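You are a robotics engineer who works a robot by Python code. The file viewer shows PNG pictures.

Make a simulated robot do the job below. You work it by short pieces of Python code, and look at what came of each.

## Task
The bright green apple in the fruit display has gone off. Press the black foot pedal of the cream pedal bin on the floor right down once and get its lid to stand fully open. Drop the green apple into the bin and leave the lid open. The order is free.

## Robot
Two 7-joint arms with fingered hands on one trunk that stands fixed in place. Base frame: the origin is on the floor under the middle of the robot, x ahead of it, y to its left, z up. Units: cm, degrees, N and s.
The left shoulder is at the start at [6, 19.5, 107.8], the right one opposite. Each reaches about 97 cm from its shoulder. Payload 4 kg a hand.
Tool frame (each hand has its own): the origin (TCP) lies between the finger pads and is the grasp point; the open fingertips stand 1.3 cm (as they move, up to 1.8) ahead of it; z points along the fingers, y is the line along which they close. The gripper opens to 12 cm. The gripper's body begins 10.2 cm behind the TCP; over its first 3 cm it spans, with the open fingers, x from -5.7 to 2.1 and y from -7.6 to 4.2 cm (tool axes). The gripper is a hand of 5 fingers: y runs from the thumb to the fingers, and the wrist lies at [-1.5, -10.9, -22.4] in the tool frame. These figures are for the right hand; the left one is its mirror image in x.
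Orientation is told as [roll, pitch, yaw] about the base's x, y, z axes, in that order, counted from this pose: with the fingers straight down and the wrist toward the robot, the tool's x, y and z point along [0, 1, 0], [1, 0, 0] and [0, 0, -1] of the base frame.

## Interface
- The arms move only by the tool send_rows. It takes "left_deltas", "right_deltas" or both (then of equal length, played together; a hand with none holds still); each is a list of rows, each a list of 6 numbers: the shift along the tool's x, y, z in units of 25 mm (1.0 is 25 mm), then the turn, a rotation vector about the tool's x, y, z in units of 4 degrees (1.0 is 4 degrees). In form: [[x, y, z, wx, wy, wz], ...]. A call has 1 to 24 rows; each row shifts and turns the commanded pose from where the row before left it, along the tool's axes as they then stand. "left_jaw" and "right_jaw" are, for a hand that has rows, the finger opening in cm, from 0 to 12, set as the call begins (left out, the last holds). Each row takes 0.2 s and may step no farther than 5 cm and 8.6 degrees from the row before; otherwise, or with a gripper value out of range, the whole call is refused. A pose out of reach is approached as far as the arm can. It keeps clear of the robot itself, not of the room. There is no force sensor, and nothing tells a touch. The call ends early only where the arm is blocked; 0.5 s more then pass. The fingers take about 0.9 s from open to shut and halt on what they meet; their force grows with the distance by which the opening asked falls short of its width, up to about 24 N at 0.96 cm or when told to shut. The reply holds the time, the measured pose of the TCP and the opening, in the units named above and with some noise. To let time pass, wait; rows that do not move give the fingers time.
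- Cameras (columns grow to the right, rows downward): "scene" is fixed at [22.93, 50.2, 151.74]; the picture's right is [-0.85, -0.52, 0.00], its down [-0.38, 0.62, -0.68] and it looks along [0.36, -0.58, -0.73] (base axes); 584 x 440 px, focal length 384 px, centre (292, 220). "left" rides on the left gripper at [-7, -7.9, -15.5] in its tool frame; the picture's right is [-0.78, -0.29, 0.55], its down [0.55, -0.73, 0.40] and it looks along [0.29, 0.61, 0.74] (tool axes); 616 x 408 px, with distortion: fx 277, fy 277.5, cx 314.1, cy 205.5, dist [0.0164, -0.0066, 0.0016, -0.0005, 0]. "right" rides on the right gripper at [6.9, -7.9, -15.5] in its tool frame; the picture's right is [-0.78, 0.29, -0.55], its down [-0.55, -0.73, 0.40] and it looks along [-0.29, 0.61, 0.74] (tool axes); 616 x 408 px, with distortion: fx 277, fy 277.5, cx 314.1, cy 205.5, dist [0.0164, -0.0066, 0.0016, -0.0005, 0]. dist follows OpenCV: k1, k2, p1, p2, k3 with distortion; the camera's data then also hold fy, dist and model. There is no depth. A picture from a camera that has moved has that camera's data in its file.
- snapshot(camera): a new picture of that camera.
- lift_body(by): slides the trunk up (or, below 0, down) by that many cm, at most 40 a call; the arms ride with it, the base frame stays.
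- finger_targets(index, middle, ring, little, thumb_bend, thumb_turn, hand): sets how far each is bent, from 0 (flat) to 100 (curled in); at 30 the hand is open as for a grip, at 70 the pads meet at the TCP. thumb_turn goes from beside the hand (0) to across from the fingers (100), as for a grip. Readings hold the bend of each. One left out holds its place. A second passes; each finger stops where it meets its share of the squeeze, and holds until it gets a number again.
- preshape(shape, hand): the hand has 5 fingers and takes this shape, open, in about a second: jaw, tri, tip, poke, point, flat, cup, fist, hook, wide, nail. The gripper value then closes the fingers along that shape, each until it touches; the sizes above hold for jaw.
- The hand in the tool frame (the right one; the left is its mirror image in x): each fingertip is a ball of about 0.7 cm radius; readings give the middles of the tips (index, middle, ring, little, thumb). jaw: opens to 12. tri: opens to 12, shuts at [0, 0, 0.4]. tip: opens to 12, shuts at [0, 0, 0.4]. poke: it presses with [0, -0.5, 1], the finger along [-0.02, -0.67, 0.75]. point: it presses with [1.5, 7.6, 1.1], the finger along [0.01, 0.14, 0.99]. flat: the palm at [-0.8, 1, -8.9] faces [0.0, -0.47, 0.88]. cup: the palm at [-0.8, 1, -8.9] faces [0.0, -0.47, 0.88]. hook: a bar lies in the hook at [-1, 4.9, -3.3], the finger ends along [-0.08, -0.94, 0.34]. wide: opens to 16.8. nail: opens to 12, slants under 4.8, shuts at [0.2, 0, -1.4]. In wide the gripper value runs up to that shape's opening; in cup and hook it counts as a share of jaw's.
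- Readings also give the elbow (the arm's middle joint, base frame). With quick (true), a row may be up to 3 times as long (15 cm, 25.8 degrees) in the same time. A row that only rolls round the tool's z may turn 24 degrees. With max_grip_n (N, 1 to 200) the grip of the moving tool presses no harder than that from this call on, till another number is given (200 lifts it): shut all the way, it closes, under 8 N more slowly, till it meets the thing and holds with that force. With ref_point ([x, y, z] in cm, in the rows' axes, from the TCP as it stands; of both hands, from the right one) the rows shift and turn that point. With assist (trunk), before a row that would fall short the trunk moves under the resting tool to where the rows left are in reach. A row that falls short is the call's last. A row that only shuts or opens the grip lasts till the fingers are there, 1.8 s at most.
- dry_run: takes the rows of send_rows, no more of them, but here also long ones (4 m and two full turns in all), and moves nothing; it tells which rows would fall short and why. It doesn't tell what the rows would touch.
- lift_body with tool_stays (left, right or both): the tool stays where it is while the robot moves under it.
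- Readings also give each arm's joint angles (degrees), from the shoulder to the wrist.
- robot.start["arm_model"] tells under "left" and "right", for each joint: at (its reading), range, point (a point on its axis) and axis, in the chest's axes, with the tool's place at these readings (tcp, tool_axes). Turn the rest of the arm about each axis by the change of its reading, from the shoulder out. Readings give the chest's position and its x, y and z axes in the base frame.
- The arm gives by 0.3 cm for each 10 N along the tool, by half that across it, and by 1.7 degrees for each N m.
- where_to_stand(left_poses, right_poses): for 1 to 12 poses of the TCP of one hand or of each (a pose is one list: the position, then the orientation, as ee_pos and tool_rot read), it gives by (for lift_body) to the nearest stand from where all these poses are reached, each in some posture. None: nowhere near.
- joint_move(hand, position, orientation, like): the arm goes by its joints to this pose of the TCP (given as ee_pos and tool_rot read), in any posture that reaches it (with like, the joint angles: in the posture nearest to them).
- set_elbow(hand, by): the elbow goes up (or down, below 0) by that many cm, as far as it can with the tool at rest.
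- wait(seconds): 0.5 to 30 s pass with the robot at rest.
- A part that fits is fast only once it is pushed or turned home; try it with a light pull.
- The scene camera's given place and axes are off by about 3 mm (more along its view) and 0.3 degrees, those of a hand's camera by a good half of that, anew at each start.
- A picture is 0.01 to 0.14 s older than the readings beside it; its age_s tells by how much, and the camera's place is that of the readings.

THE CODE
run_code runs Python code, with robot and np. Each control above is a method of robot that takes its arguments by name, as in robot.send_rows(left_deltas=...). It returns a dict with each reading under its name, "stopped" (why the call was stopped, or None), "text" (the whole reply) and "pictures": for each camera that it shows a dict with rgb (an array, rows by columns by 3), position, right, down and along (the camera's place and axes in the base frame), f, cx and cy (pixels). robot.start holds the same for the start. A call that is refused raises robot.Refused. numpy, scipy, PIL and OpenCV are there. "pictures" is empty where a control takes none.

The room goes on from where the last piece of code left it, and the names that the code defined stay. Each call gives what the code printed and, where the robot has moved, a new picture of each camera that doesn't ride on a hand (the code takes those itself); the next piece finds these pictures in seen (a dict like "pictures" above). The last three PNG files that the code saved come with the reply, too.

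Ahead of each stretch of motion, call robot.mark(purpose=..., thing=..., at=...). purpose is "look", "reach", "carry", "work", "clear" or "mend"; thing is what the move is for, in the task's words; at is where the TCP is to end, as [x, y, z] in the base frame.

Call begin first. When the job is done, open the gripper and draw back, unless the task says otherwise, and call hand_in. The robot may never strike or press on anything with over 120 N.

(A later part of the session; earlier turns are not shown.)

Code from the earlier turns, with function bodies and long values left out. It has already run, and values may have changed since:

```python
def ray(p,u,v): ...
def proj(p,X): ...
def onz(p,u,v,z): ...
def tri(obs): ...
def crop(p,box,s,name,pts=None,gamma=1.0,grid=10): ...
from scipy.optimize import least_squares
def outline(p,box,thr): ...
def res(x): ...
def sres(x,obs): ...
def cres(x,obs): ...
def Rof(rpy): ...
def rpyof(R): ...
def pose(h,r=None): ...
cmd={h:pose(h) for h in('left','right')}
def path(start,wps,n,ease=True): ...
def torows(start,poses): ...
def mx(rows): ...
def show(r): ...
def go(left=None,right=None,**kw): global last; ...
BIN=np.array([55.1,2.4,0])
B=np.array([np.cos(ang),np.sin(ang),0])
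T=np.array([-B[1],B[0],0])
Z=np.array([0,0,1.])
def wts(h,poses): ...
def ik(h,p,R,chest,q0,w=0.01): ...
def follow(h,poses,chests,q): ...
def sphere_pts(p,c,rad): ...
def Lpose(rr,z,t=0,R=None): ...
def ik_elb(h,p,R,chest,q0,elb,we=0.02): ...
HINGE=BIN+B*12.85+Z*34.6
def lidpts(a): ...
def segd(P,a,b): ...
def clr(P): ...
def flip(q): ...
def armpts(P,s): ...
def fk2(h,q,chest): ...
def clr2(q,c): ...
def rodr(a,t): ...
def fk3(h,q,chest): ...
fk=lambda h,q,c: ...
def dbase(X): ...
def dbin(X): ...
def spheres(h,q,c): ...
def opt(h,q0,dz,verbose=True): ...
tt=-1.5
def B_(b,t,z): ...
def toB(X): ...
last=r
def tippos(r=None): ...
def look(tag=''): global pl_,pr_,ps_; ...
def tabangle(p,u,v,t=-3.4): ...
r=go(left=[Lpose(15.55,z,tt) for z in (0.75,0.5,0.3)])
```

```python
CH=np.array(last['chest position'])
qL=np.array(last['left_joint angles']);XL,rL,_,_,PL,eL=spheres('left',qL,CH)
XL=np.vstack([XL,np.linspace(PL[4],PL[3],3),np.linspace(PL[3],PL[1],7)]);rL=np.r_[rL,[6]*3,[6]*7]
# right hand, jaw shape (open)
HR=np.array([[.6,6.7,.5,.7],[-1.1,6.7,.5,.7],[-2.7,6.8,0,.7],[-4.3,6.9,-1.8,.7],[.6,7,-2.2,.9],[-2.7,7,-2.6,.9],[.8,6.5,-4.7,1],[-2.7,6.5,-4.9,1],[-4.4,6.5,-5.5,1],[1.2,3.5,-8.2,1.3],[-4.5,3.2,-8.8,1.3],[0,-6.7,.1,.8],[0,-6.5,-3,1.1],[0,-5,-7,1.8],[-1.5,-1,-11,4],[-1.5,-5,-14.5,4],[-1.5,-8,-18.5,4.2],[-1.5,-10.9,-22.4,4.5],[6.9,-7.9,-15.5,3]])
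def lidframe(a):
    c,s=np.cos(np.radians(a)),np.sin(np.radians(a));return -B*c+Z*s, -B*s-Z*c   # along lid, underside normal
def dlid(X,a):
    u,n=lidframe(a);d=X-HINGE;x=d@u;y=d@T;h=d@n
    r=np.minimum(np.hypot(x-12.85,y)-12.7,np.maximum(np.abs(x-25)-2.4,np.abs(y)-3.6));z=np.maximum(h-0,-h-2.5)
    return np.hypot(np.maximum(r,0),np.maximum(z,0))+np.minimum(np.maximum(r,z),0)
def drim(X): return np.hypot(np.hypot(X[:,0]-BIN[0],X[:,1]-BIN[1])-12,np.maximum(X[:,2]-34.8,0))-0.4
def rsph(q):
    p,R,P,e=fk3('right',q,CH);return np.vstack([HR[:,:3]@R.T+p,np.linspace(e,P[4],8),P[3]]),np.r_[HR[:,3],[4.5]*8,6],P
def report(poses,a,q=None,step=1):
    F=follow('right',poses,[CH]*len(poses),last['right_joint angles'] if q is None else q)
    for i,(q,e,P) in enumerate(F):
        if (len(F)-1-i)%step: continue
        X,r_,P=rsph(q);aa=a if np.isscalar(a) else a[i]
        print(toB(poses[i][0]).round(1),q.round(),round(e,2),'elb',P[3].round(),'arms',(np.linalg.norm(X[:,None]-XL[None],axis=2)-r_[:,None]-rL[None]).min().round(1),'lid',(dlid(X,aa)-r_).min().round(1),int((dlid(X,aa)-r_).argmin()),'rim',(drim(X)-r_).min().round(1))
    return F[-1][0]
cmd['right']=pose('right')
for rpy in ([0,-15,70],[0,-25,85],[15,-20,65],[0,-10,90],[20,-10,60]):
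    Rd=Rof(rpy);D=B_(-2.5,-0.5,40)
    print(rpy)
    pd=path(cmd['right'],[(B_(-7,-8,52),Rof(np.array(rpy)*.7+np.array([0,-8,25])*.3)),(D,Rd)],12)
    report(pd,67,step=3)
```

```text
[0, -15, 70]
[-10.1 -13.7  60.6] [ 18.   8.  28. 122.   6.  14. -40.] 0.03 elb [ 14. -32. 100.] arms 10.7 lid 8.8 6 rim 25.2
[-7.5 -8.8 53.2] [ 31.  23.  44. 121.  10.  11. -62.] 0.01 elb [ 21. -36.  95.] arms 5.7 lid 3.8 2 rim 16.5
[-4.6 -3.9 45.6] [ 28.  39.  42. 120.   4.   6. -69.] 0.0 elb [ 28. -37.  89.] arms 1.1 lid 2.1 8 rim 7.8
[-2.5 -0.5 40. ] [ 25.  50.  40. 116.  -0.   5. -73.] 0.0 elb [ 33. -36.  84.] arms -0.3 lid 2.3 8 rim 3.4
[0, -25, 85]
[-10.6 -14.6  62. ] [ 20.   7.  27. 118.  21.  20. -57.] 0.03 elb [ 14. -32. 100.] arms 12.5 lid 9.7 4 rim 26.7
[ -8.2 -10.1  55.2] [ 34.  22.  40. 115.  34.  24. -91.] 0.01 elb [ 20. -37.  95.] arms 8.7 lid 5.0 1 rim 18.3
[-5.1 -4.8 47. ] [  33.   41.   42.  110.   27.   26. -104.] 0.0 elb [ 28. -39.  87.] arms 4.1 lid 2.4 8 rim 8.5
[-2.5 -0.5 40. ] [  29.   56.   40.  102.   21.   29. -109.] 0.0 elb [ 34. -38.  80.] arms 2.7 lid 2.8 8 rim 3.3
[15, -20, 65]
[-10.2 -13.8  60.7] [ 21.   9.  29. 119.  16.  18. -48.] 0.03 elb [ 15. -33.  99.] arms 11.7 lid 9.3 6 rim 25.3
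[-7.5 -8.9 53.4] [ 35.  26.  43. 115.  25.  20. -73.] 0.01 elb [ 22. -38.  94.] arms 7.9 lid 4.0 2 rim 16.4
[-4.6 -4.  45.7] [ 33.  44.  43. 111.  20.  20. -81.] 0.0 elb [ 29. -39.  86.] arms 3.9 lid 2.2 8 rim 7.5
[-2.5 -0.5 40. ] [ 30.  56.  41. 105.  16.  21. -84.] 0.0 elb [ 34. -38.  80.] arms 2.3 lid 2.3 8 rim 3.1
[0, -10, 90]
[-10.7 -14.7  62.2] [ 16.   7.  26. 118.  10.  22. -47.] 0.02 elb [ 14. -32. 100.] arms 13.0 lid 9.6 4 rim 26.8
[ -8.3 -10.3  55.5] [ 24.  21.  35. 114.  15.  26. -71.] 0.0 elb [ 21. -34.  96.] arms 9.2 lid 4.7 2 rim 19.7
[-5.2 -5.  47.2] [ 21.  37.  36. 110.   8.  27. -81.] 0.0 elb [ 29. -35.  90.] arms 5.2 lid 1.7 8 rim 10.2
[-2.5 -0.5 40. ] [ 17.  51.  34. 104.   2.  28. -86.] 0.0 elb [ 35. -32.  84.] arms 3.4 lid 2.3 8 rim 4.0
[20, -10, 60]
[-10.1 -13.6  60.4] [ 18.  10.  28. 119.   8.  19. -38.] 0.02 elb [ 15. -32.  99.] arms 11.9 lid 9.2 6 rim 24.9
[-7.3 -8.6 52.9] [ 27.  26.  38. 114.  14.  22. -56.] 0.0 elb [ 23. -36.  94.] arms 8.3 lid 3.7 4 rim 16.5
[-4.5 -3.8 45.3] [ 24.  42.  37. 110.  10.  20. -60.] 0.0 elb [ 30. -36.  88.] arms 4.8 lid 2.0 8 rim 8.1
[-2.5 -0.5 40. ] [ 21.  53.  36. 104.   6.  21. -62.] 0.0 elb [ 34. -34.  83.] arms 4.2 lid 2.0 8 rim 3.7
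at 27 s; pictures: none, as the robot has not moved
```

```python
rpy=np.array([18,-10,68.]);Rd=Rof(rpy);D=B_(-2.8,-0.5,39)
pd=path(cmd['right'],[(B_(-8,-8,52),Rof(rpy*.75+np.array([0,-8,25])*.25)),(D,Rd)],12)
report(pd,67,step=2);print(mx(torows(cmd['right'],pd)))
d=robot.dry_run(right_deltas=torows(cmd['right'],pd));print(d['text'])
if d['text'].startswith('every row'):
    robot.mark(purpose='carry',thing='green apple',at=[float(x) for x in D])
    r=go(right=pd);print(toB(tippos()))
    look()
```

```text
[-11.5 -15.5  63.3] [ 13.   5.  22. 120.   4.  20. -32.] 0.02 elb [ 13. -32. 100.] arms 14.1 lid 11.1 6 rim 28.1
[-10.3 -12.2  58.7] [ 22.  13.  30. 116.  17.  25. -54.] 0.01 elb [ 17. -33.  98.] arms 11.2 lid 7.8 4 rim 23.1
[-8.7 -9.  53.7] [ 25.  25.  34. 112.  18.  29. -64.] 0.0 elb [ 23. -35.  95.] arms 9.4 lid 4.9 5 rim 17.8
[-6.5 -5.9 48.3] [ 23.  36.  34. 108.  15.  29. -68.] 0.0 elb [ 28. -36.  90.] arms 6.7 lid 2.4 8 rim 11.6
[-4.2 -2.5 42.4] [ 20.  47.  33. 104.  12.  27. -70.] 0.0 elb [ 33. -34.  85.] arms 4.8 lid 2.4 8 rim 5.2
[-2.8 -0.5 39. ] [ 18.  54.  32. 100.  10.  28. -71.] 0.0 elb [ 35. -33.  82.] arms 4.4 lid 2.4 8 rim 2.8
(np.float64(3.68), np.float64(6.16))
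every row is in reach
right fingertips at the last pose, as now bent (base frame): [[54.1, 4.4, 39.4], [55.6, 3.7, 38.8], [57.0, 2.7, 38.8], [58.8, 2.1, 39.8], [51.7, -3.2, 37.9]]
right err [ 0.21 -0.26 -0.22] [ 0.08 -0.35  0.15]
  stopped None
  t 30.9
  left_ee_pos [37.87, -11.96, 4.88]
  left_tool_rot [13.2, 14.7, 48.5]
  left_opening 11.42
  left_joint angles [-36.2, 105.1, 2.0, 82.2, -71.6, 43.8, 151.8]
  left_elbow [32.64, -3.32, 62.39]
  right_ee_pos [53.29, 0.14, 38.78]
  right_tool_rot [17.7, -10.2, 68.2]
  right_opening 6.44
  right_joint angles [16.5, 53.3, 29.2, 99.2, 14.2, 28.4, -75.2]
  right_elbow [35.48, -32.16, 82.69]
  right joints allow a turn about the tool's z of [140.0, -170.0]
  trunk travel left (down, up) [-10.0, 49.0]
  chest position [0.09, -0.09, 67.71]
[-15.13  -1.71   2.35]
at 31 s; pictures: scene, a.png, b.png, c.png
```

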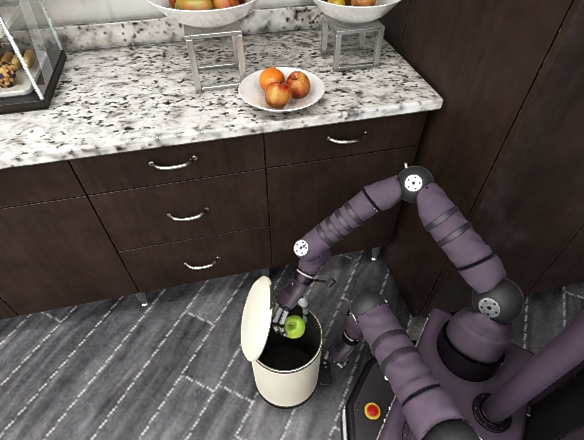

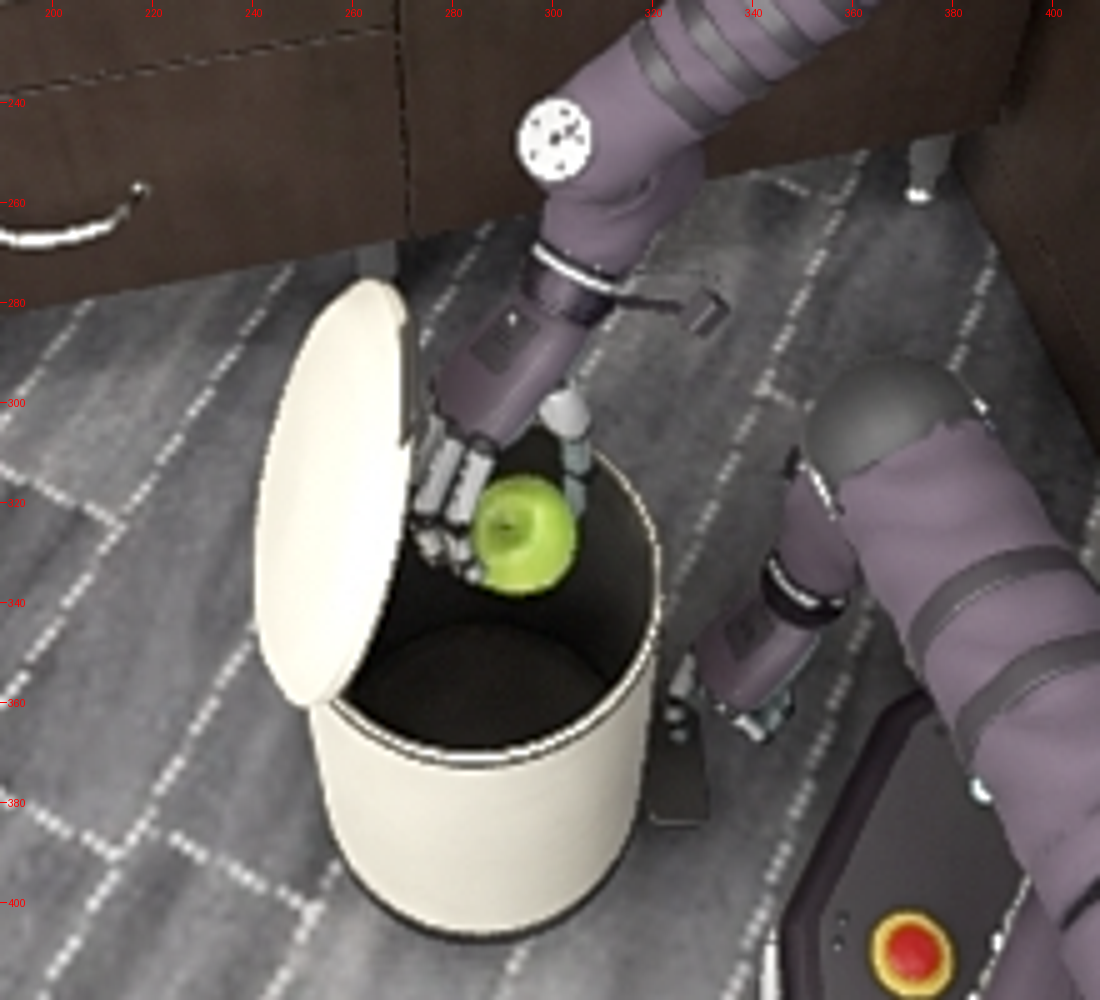

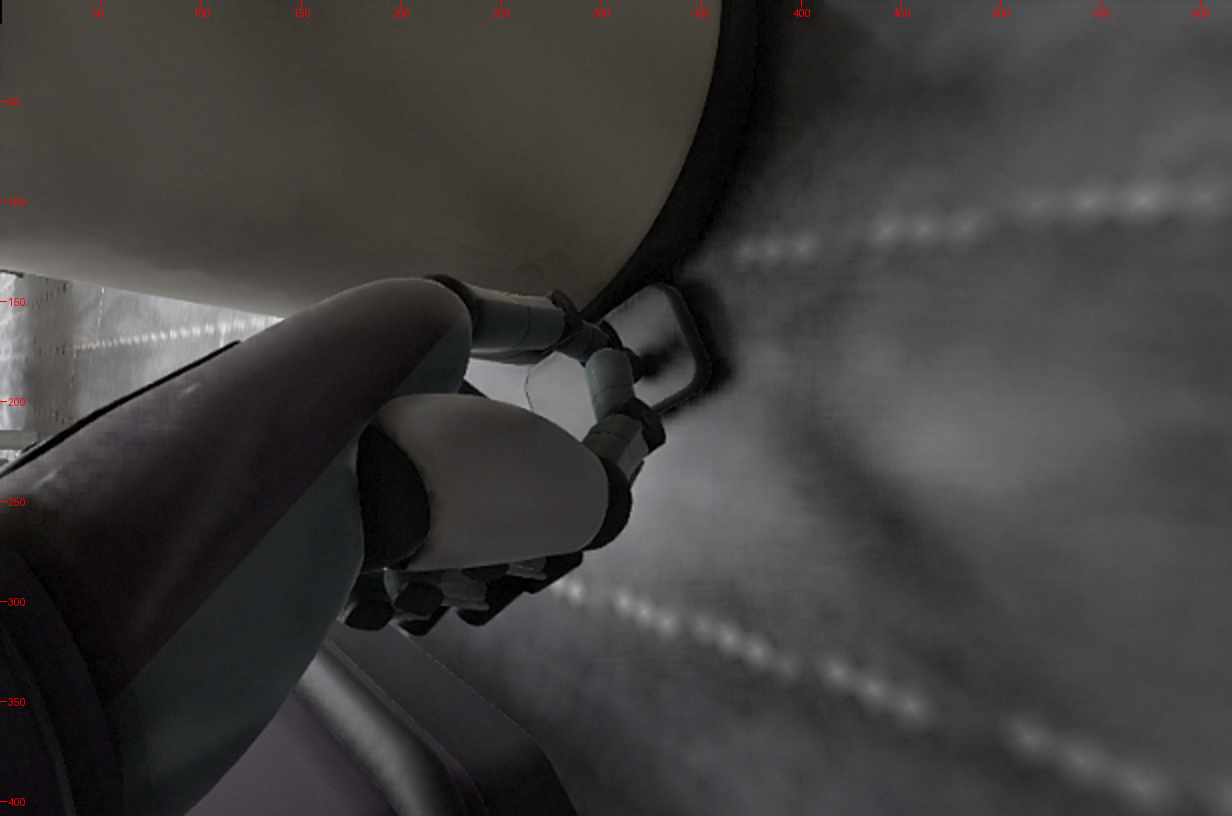

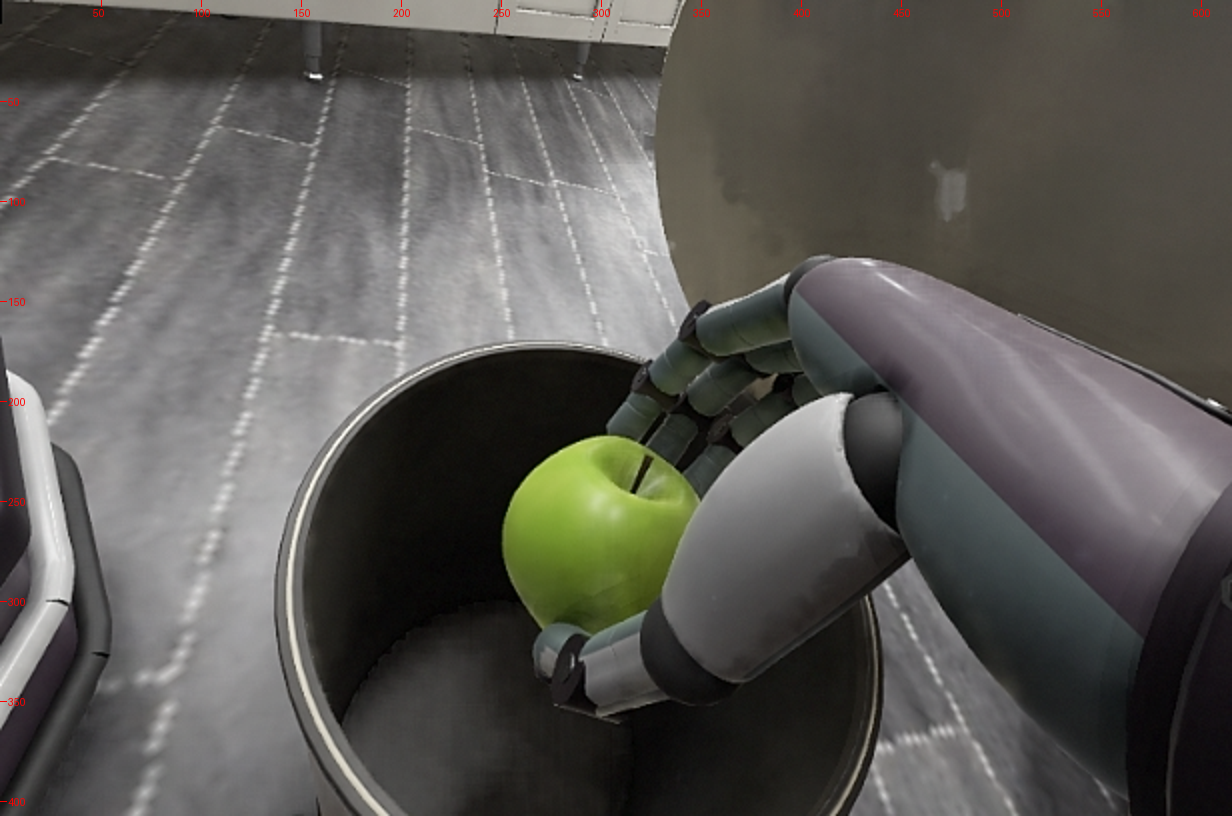

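```python
robot.mark(purpose='clear',thing='green apple',at=[float(x) for x in D])
r=go(right=[cmd['right']]*3,right_jaw=12)
look()
cmd['right']=pose('right')
from scipy.optimize import brentq
def pushpose(a,z,rpy,t=-0.5,gap=0):
    R=Rof(rpy);u,n=lidframe(a)
    f=lambda b:((HR[:11,:3]@R.T+B_(b,t,z)-HINGE)@n-HR[:11,3]).min()-gap
    return (B_(brentq(f,-20,30),t,z),R)
rp0=np.array([18,-10,68.]);rp1=np.array([8,-22,56.])
AS=[67,69,72,75.5,79,82.5,85.5,88,90]
ZS=[41,43,44.5,45.8,46.8,47.5,48,48.3,48.5]
pp=[pushpose(a,z,rp0+(rp1-rp0)*k) for a,z,k in zip(AS,ZS,np.linspace(.08,1,9))]
report(pp,AS);print(mx(torows(cmd['right'],pp)))
print(robot.dry_run(right_deltas=torows(cmd['right'],pp))['text'])
```

```text
right err [ 0.19 -0.22 -0.18] [ 0.08 -0.35  0.15]
  stopped None
  t 36.9
  left_ee_pos [37.86, -12.16, 4.98]
  left_tool_rot [13.1, 14.8, 48.4]
  left_opening 0.0
  left_joint angles [-36.3, 105.1, 2.1, 82.3, -71.7, 43.7, 151.8]
  left_elbow [32.59, -3.28, 62.59]
  right_ee_pos [53.27, 0.18, 38.82]
  right_tool_rot [17.7, -10.2, 68.2]
  right_opening 11.14
  right_joint angles [16.4, 53.2, 29.2, 99.3, 14.2, 28.4, -75.2]
  right_elbow [35.48, -32.16, 82.69]
  right joints allow a turn about the tool's z of [140.0, -170.0]
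  trunk travel left (down, up) [-10.0, 49.0]
  chest position [0.08, -0.09, 67.7]
[-1.  -0.5 41. ] [ 15.  52.  30.  98.  15.  28. -73.] 0.0 elb [ 35. -31.  84.] arms 5.8 lid 0.0 8 rim 5.3
[-1.2 -0.5 43. ] [ 16.  49.  31. 101.  17.  26. -74.] 0.0 elb [ 34. -32.  85.] arms 5.4 lid -0.0 8 rim 6.7
[-0.7 -0.5 44.5] [ 17.  47.  33. 102.  18.  24. -74.] 0.0 elb [ 33. -33.  86.] arms 5.2 lid -0.0 8 rim 8.1
[ 0.2 -0.5 45.8] [ 17.  46.  34. 103.  19.  22. -74.] 0.0 elb [ 33. -33.  87.] arms 5.3 lid -0.0 8 rim 9.5
[ 1.3 -0.5 46.8] [ 17.  46.  35. 103.  20.  20. -74.] 0.0 elb [ 33. -33.  87.] arms 5.7 lid -0.0 8 rim 10.7
[ 2.4 -0.5 47.5] [ 17.  46.  36. 103.  21.  18. -75.] 0.0 elb [ 33. -33.  87.] arms 6.0 lid -0.0 3 rim 11.7
[ 3.3 -0.5 48. ] [ 18.  46.  37. 103.  22.  15. -76.] 0.0 elb [ 33. -33.  87.] arms 6.1 lid -0.0 3 rim 12.4
[ 4.2 -0.5 48.3] [ 18.  46.  39. 104.  23.  12. -77.] 0.0 elb [ 33. -33.  87.] arms 6.2 lid -0.0 3 rim 12.9
[ 5.  -0.5 48.5] [ 19.  47.  41. 104.  23.   8. -78.] 0.0 elb [ 33. -33.  86.] arms 6.3 lid -0.0 3 rim 13.2
(np.float64(2.82), np.float64(2.51))
every row is in reach
right fingertips at the last pose, as now bent (base frame): [[62.4, 10.6, 50.7], [63.9, 9.7, 50.6], [65.3, 8.8, 50.8], [66.5, 7.4, 52.3], [56.0, -0.2, 46.0]]
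at 39 s; pictures: scene, a.png, b.png, c.png
```

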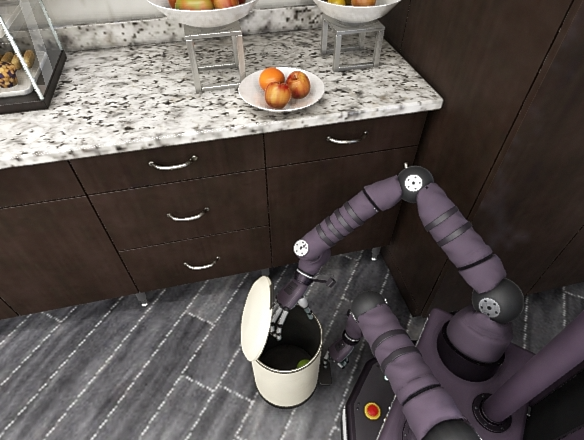

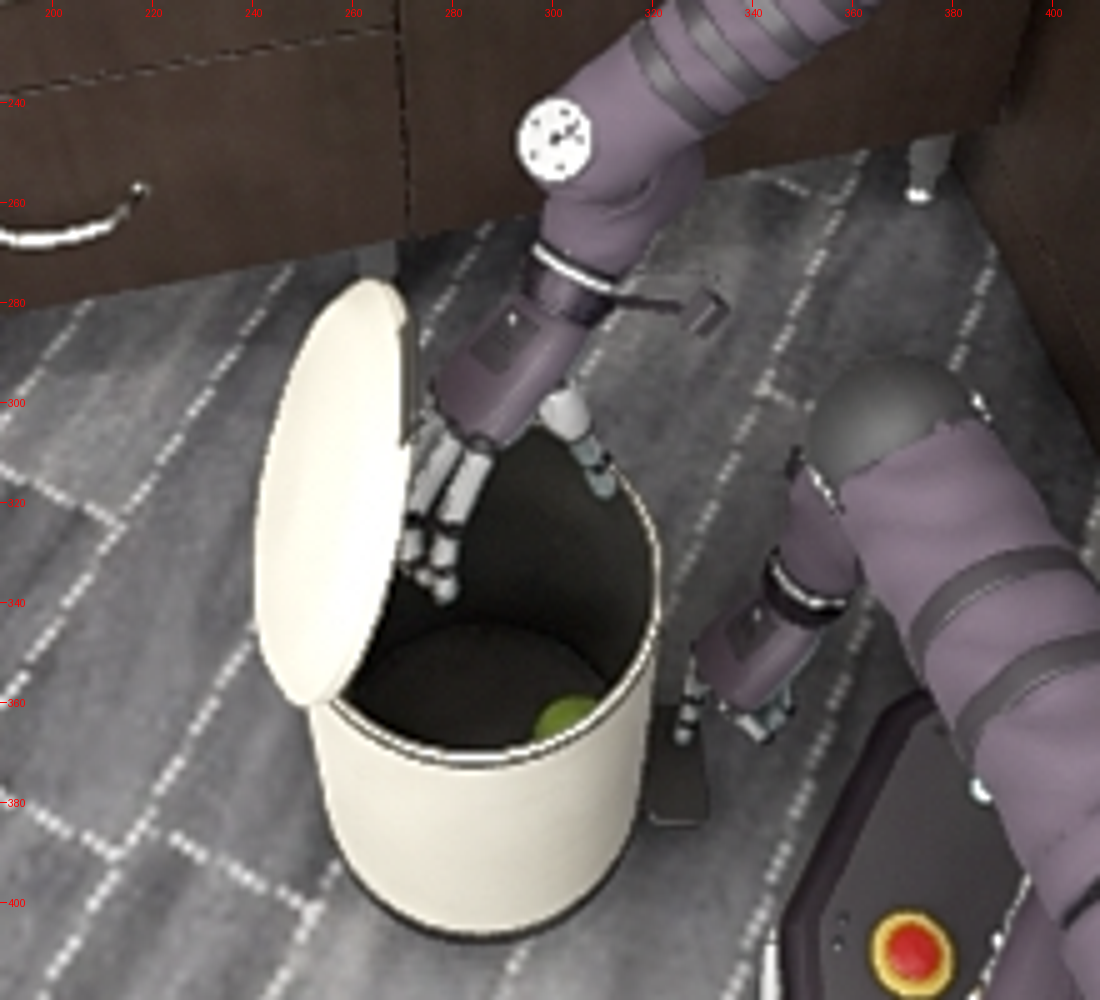

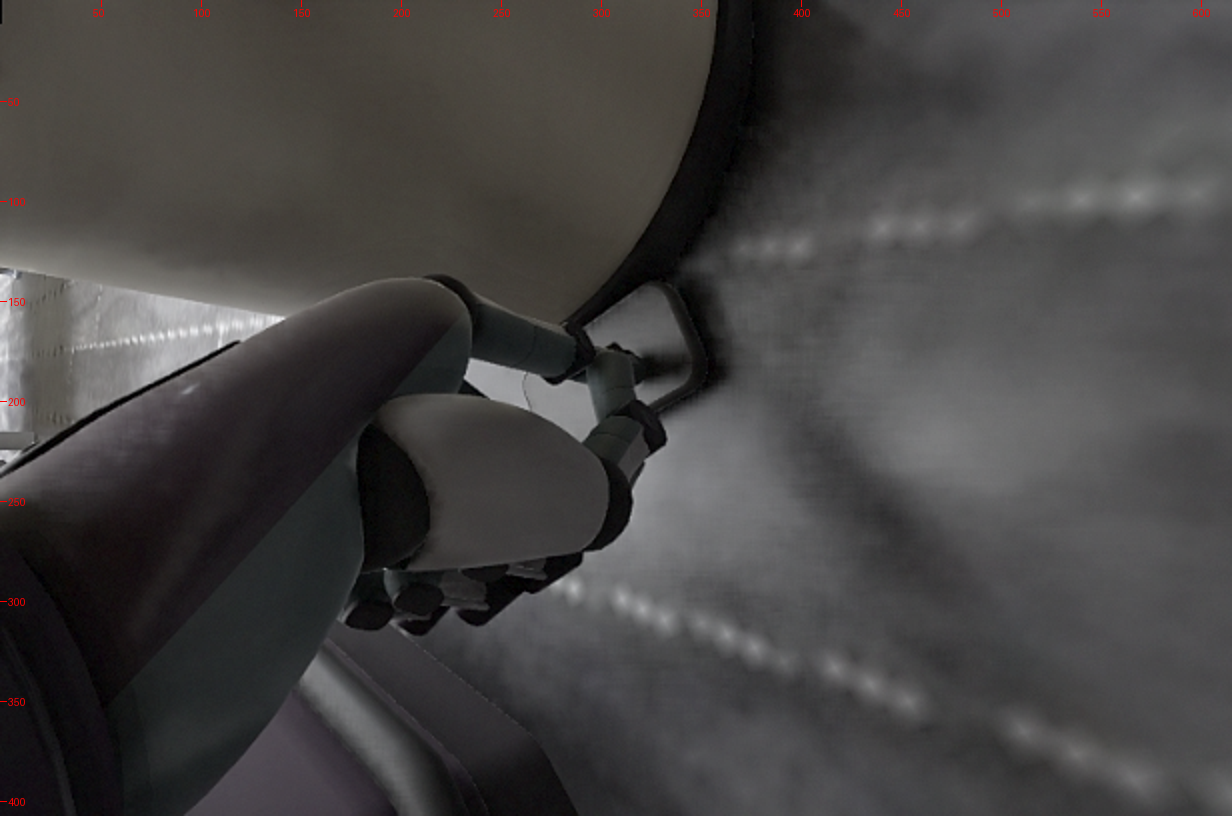

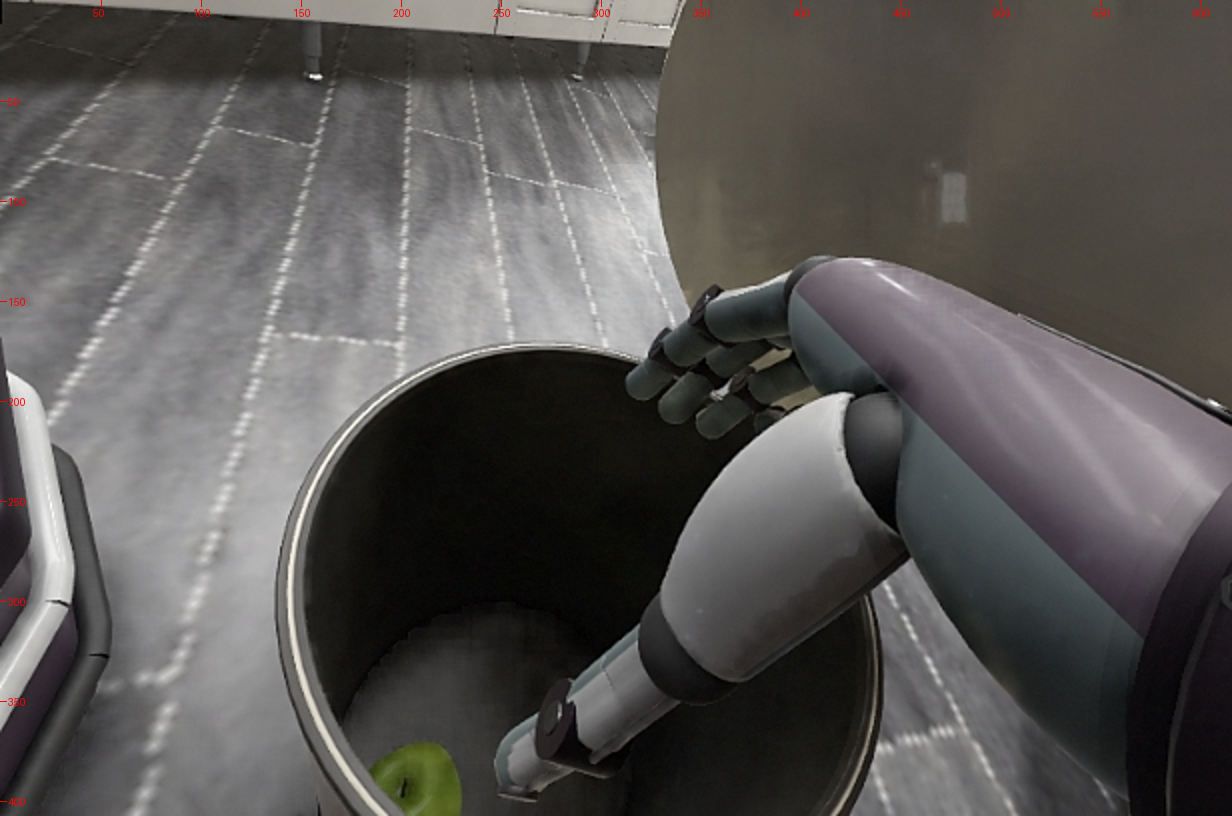

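```python
print(last['left_bend'],last['left_fingertips'][0],toB(tippos()))
rp1=np.array([14,-18,63.])
pp=[pushpose(a,z,rp0+(rp1-rp0)*k) for a,z,k in zip(AS,ZS,np.linspace(.08,1,9))]
report(pp,AS,step=4)
robot.mark(purpose='work',thing='lid of the bin',at=[float(x) for x in pp[-1][0]])
r=go(right=pp);print(toB(tippos()),r['right_bend'])
look()
```

```text
[23.0, 100.0, 100.0, 100.0, 99.0, 88.0] [-1.39, 7.51, 0.6] [-15.34  -1.73   2.19]
[-1.  -0.5 41. ] [ 14.  52.  29.  97.  15.  30. -73.] 0.0 elb [ 35. -31.  84.] arms 6.0 lid 0.0 8 rim 5.3
[ 0.9 -0.5 46.8] [ 15.  47.  33.  98.  18.  29. -71.] 0.0 elb [ 33. -32.  86.] arms 7.1 lid 0.0 8 rim 10.7
[ 4.4 -0.5 48.5] [ 14.  48.  35.  95.  19.  26. -72.] 0.0 elb [ 34. -31.  86.] arms 8.9 lid -0.0 3 rim 13.0
right err [0.04 0.06 0.1 ] [-0.35 -0.03  0.14]
  stopped None
  t 41.5
  left_ee_pos [37.98, -12.02, 4.94]
  left_tool_rot [13.1, 14.8, 48.4]
  left_opening 11.4
  left_joint angles [-36.2, 105.1, 1.9, 82.2, -71.8, 43.7, 151.7]
  left_elbow [32.39, -3.49, 62.44]
  right_ee_pos [59.03, 4.53, 48.6]
  right_tool_rot [13.8, -17.7, 63.2]
  right_opening 11.14
  right_joint angles [14.2, 47.8, 34.8, 95.8, 18.1, 25.5, -71.2]
  right_elbow [34.17, -31.31, 86.15]
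  right joints allow a turn about the tool's z of [230.0, -170.0]
  trunk travel left (down, up) [-10.0, 49.0]
  chest position [0.09, -0.09, 67.7]
[-15.06  -1.83   2.46] [30.0, 30.0, 30.0, 30.0, 36.0, 99.0]
at 42 s; pictures: scene, a.png, b.png, c.png
```

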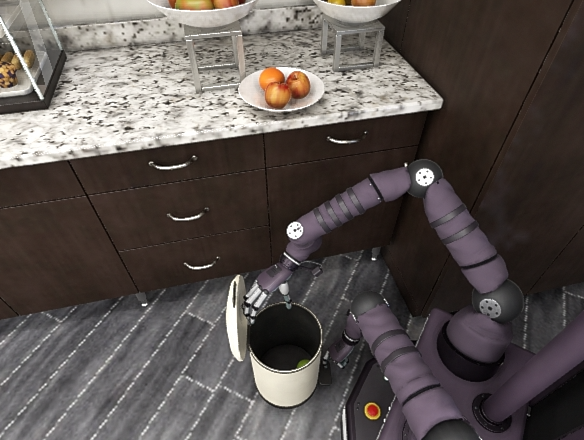

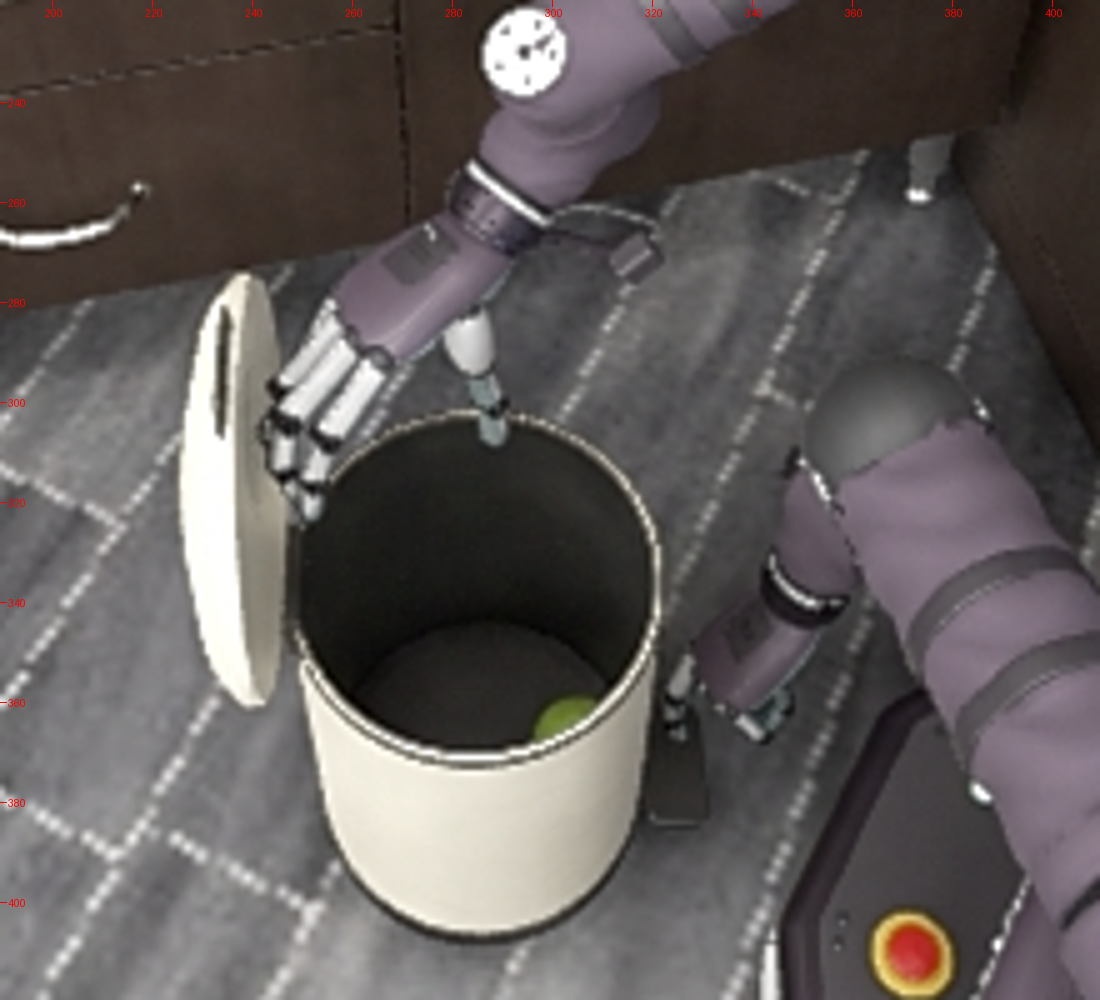

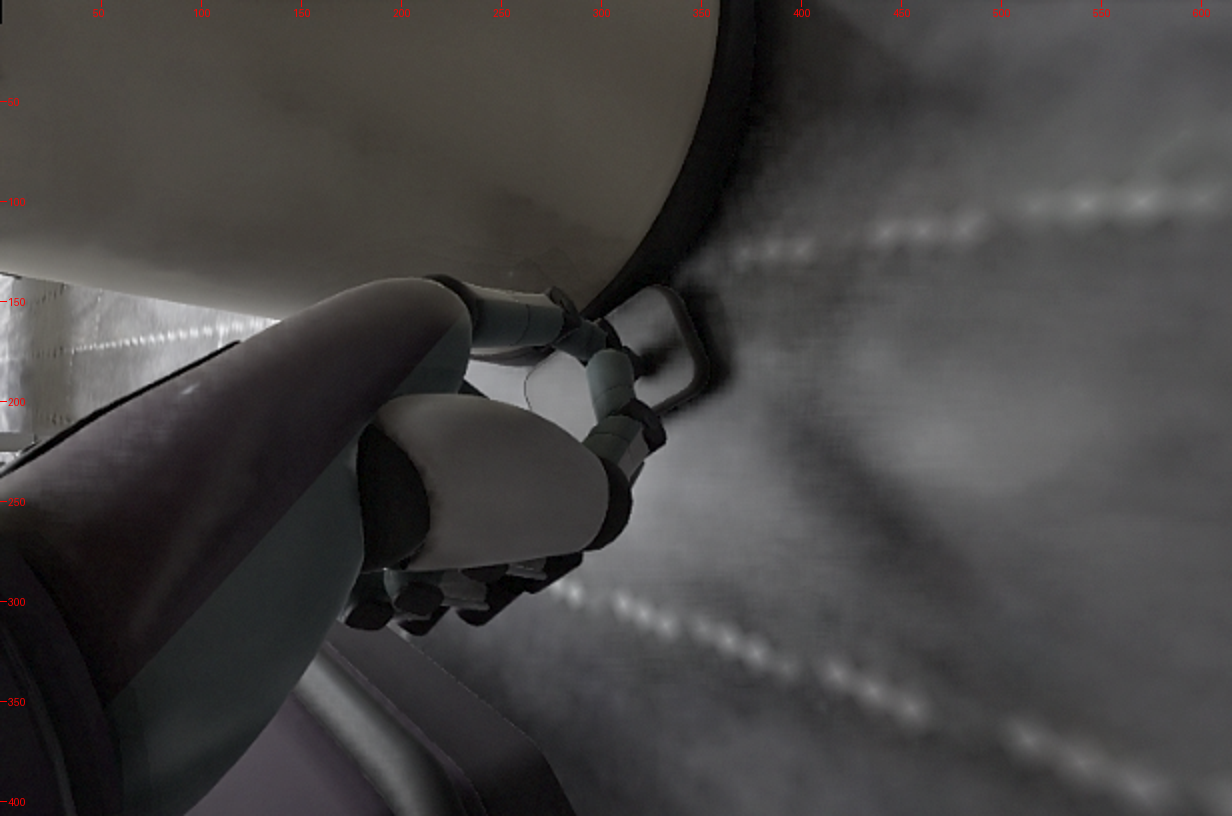

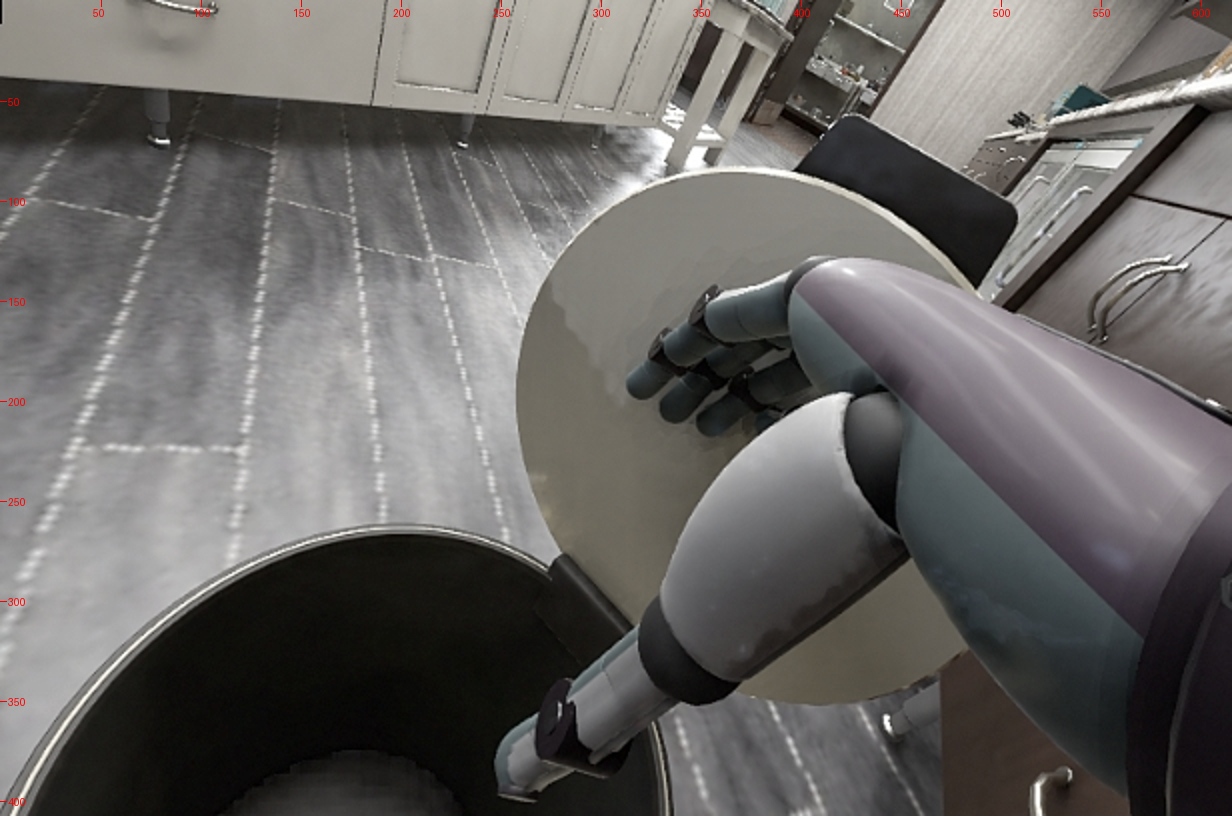

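```python
print('lid',tabangle(ps_,234.3,281),tabangle(ps_,233.3,306.5,3.4),tabangle(pr_,513,103),tabangle(pr_,424,53,3.4))
for o in ([(ps_,234.3,280.5),(pr_,513,103)],[(ps_,233.3,307),(pr_,424,53)]):
    X,e=tri(o);print(toB(X),e)
rimpts=[(258.5,195),(266,150),(290,112),(330,89),(370,83.5),(410,91),(450,111),(262,235),(275,272),(380,348),(420,352),(460,341)]
def rr(x):
    u,n=lidframe(x[0]);o=[]
    for a,b in rimpts:
        c,d=ray(pr_,a,b);X=c+d*((HINGE+n*x[1]-c)@n)/(d@n);o.append(np.hypot((X-HINGE)@u-x[2],(X-HINGE)@T-x[3])-12.6)
    return o
f=least_squares(rr,[92,0,12.85,0]);print(f.x,np.abs(f.fun).max())
p,R=pose('right');print([toB(p+R@np.array(x)) for x in last['right_fingertips']])
crop(ps_,(215,265,285,335),14,'a.png',gamma=1.0)
robot.wait(seconds=1.0)
s2=robot.snapshot(camera='right')['pictures']['right']
crop(s2,(250,40,530,260),4,'b.png',gamma=.6,grid=20)
crop(pr_,(250,40,530,260),4,'c.png',gamma=.6,grid=20)
```

```text
lid (np.float64(0.12379543903744519), np.float64(88.5)) (np.float64(4.1701752136722545), np.float64(88.5)) (np.float64(4.5157208221321286), np.float64(87.5)) (np.float64(2.8664974387541773), np.float64(89.5))
[13.42 -3.3  62.17] [0.05175517751193249, 0.05175517751194028]
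[13.58  3.9  61.71] [0.7046185672732024, 0.7046185672732013]
[92.36 -0.24 12.83  0.09] 0.29037274678479186
[array([ 9.83,  3.27, 50.31]), array([10.69,  1.83, 50.09]), array([11.52,  0.44, 50.12]), array([12.15, -1.55, 51.39]), array([-1.15, -3.45, 46.48])]
at 45 s; pictures: scene, a.png, b.png, c.png
```

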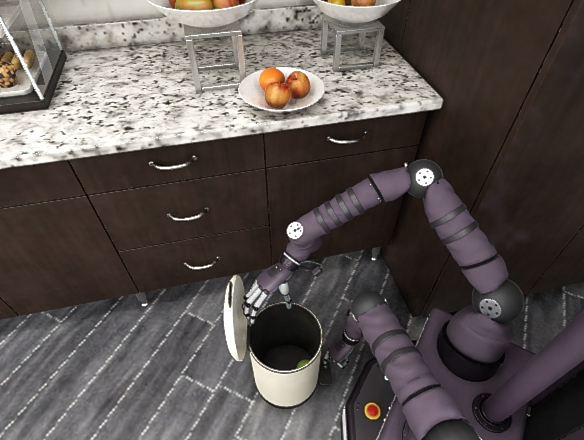

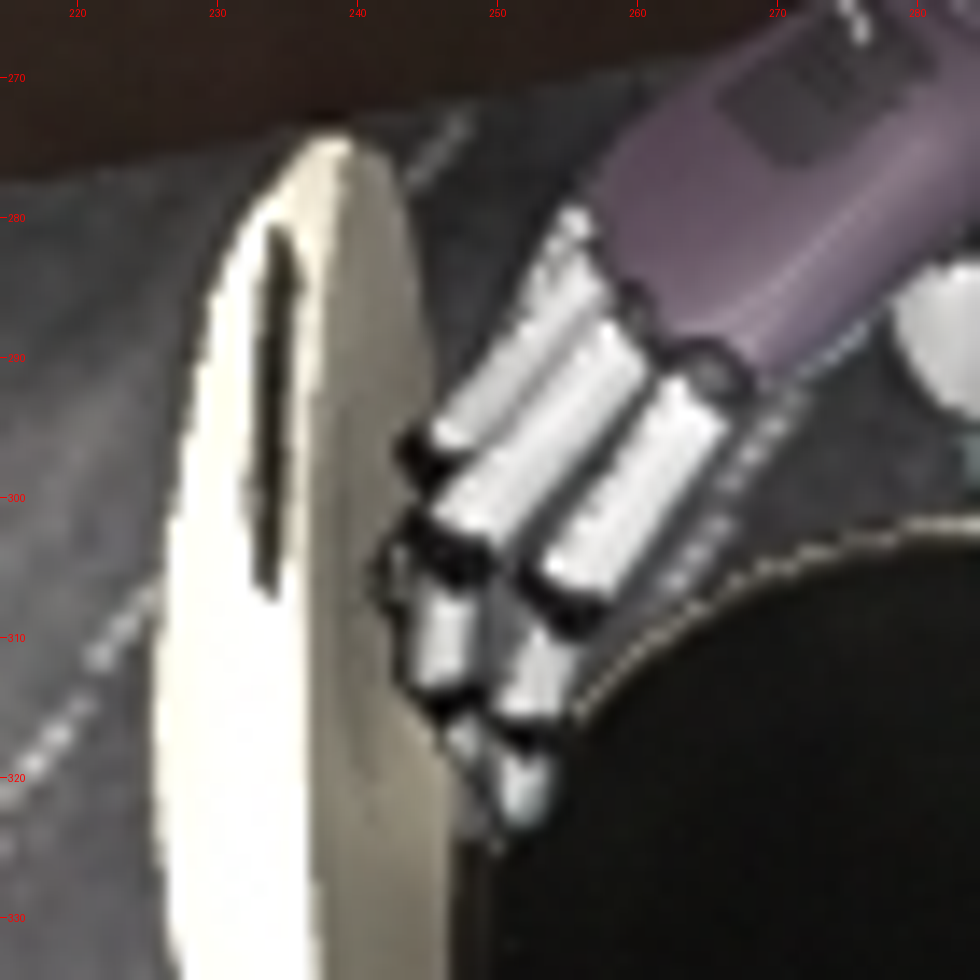

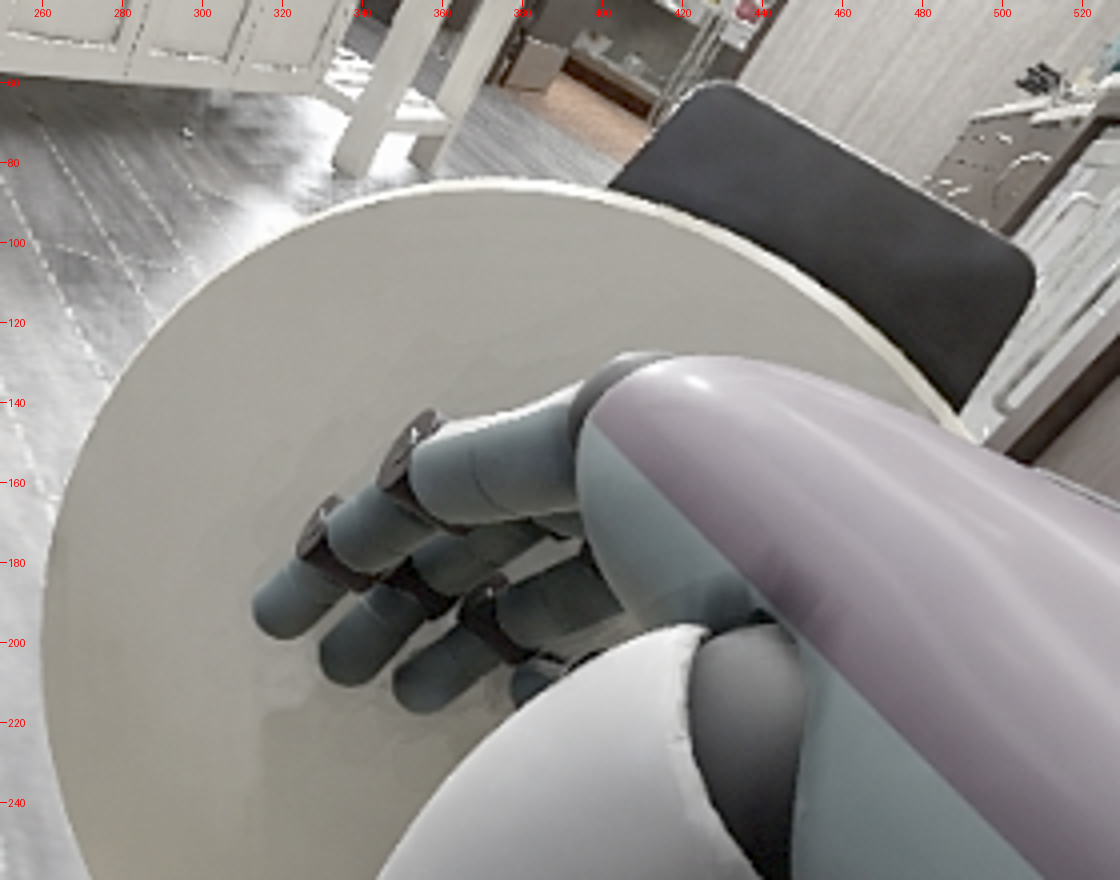

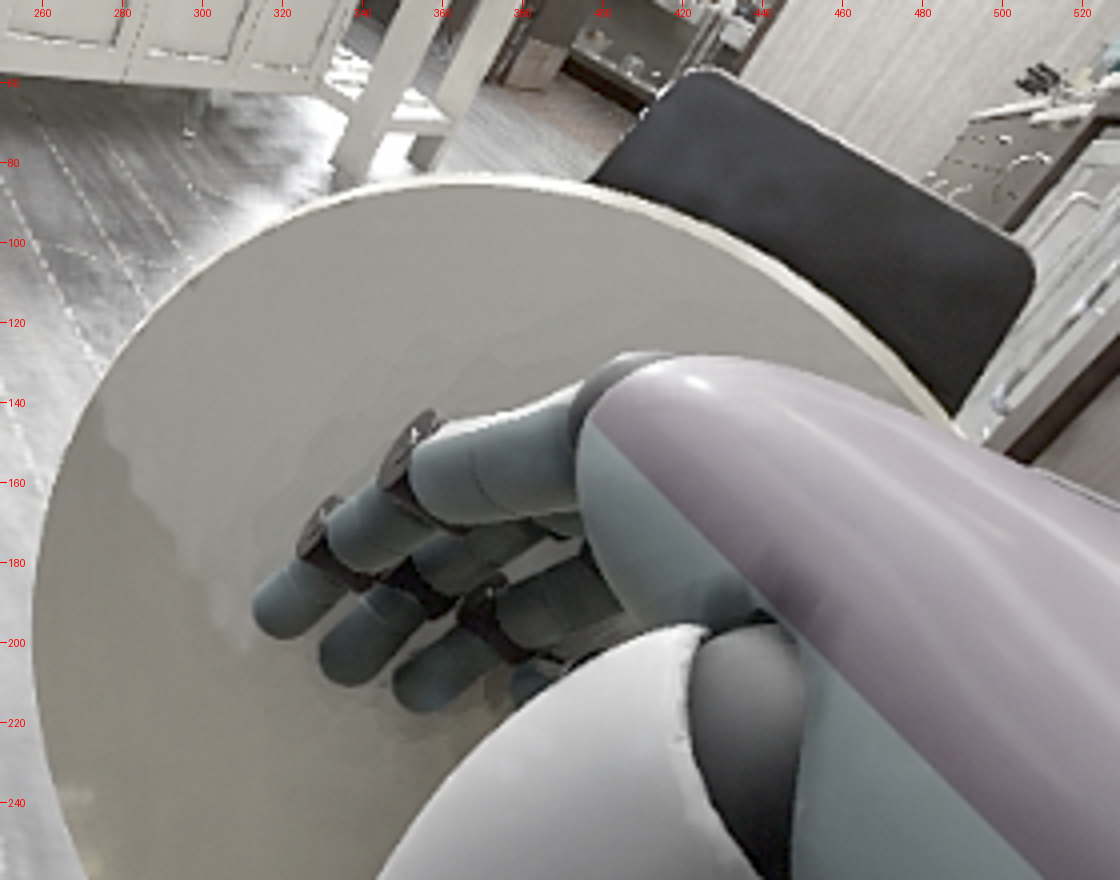

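```python
def lid_from_right(p):
    # left edge of the lid against the floor, sub-pixel, rows 170..230
    g=p['rgb'].astype(float);c=g[...,0]-g[...,2];L=g.mean(2);pts=[]
    for v in range(175,236,6):
        d=np.diff(L[v-1:v+2,245:300].mean(0));k=np.argmin(d);w=np.clip(-d[max(k-2,0):k+3],0,None)
        pts.append((245.5+(np.arange(max(k-2,0),max(k-2,0)+len(w))*w).sum()/w.sum(),v))
    def rr(x):
        u,n=lidframe(x[0]);o=[]
        for a,b in pts:
            c,d=ray(p,a,b);X=c+d*((HINGE-n*0.24-c)@n)/(d@n);o.append(np.hypot((X-HINGE)@u-12.83,(X-HINGE)@T-0.09)-12.6)
        return o
    return round(least_squares(rr,[92],loss='soft_l1',f_scale=.05).x[0],1),round(pts[4][0],1)
print(lid_from_right(pr_),lid_from_right(s2))
r=robot.snapshot(camera='right');print(r.get('t'),lid_from_right(r['pictures']['right']))
r=robot.wait(seconds=2.0);last=r
look();print(r['t'],lid_from_right(pr_))
```

```text
(np.float64(93.4), np.float64(257.4)) (np.float64(96.2), np.float64(259.4))
None (np.float64(96.3), np.float64(259.4))
48.9 (np.float64(96.4), np.float64(259.3))
at 49 s; pictures: scene, a.png, b.png, c.png
```

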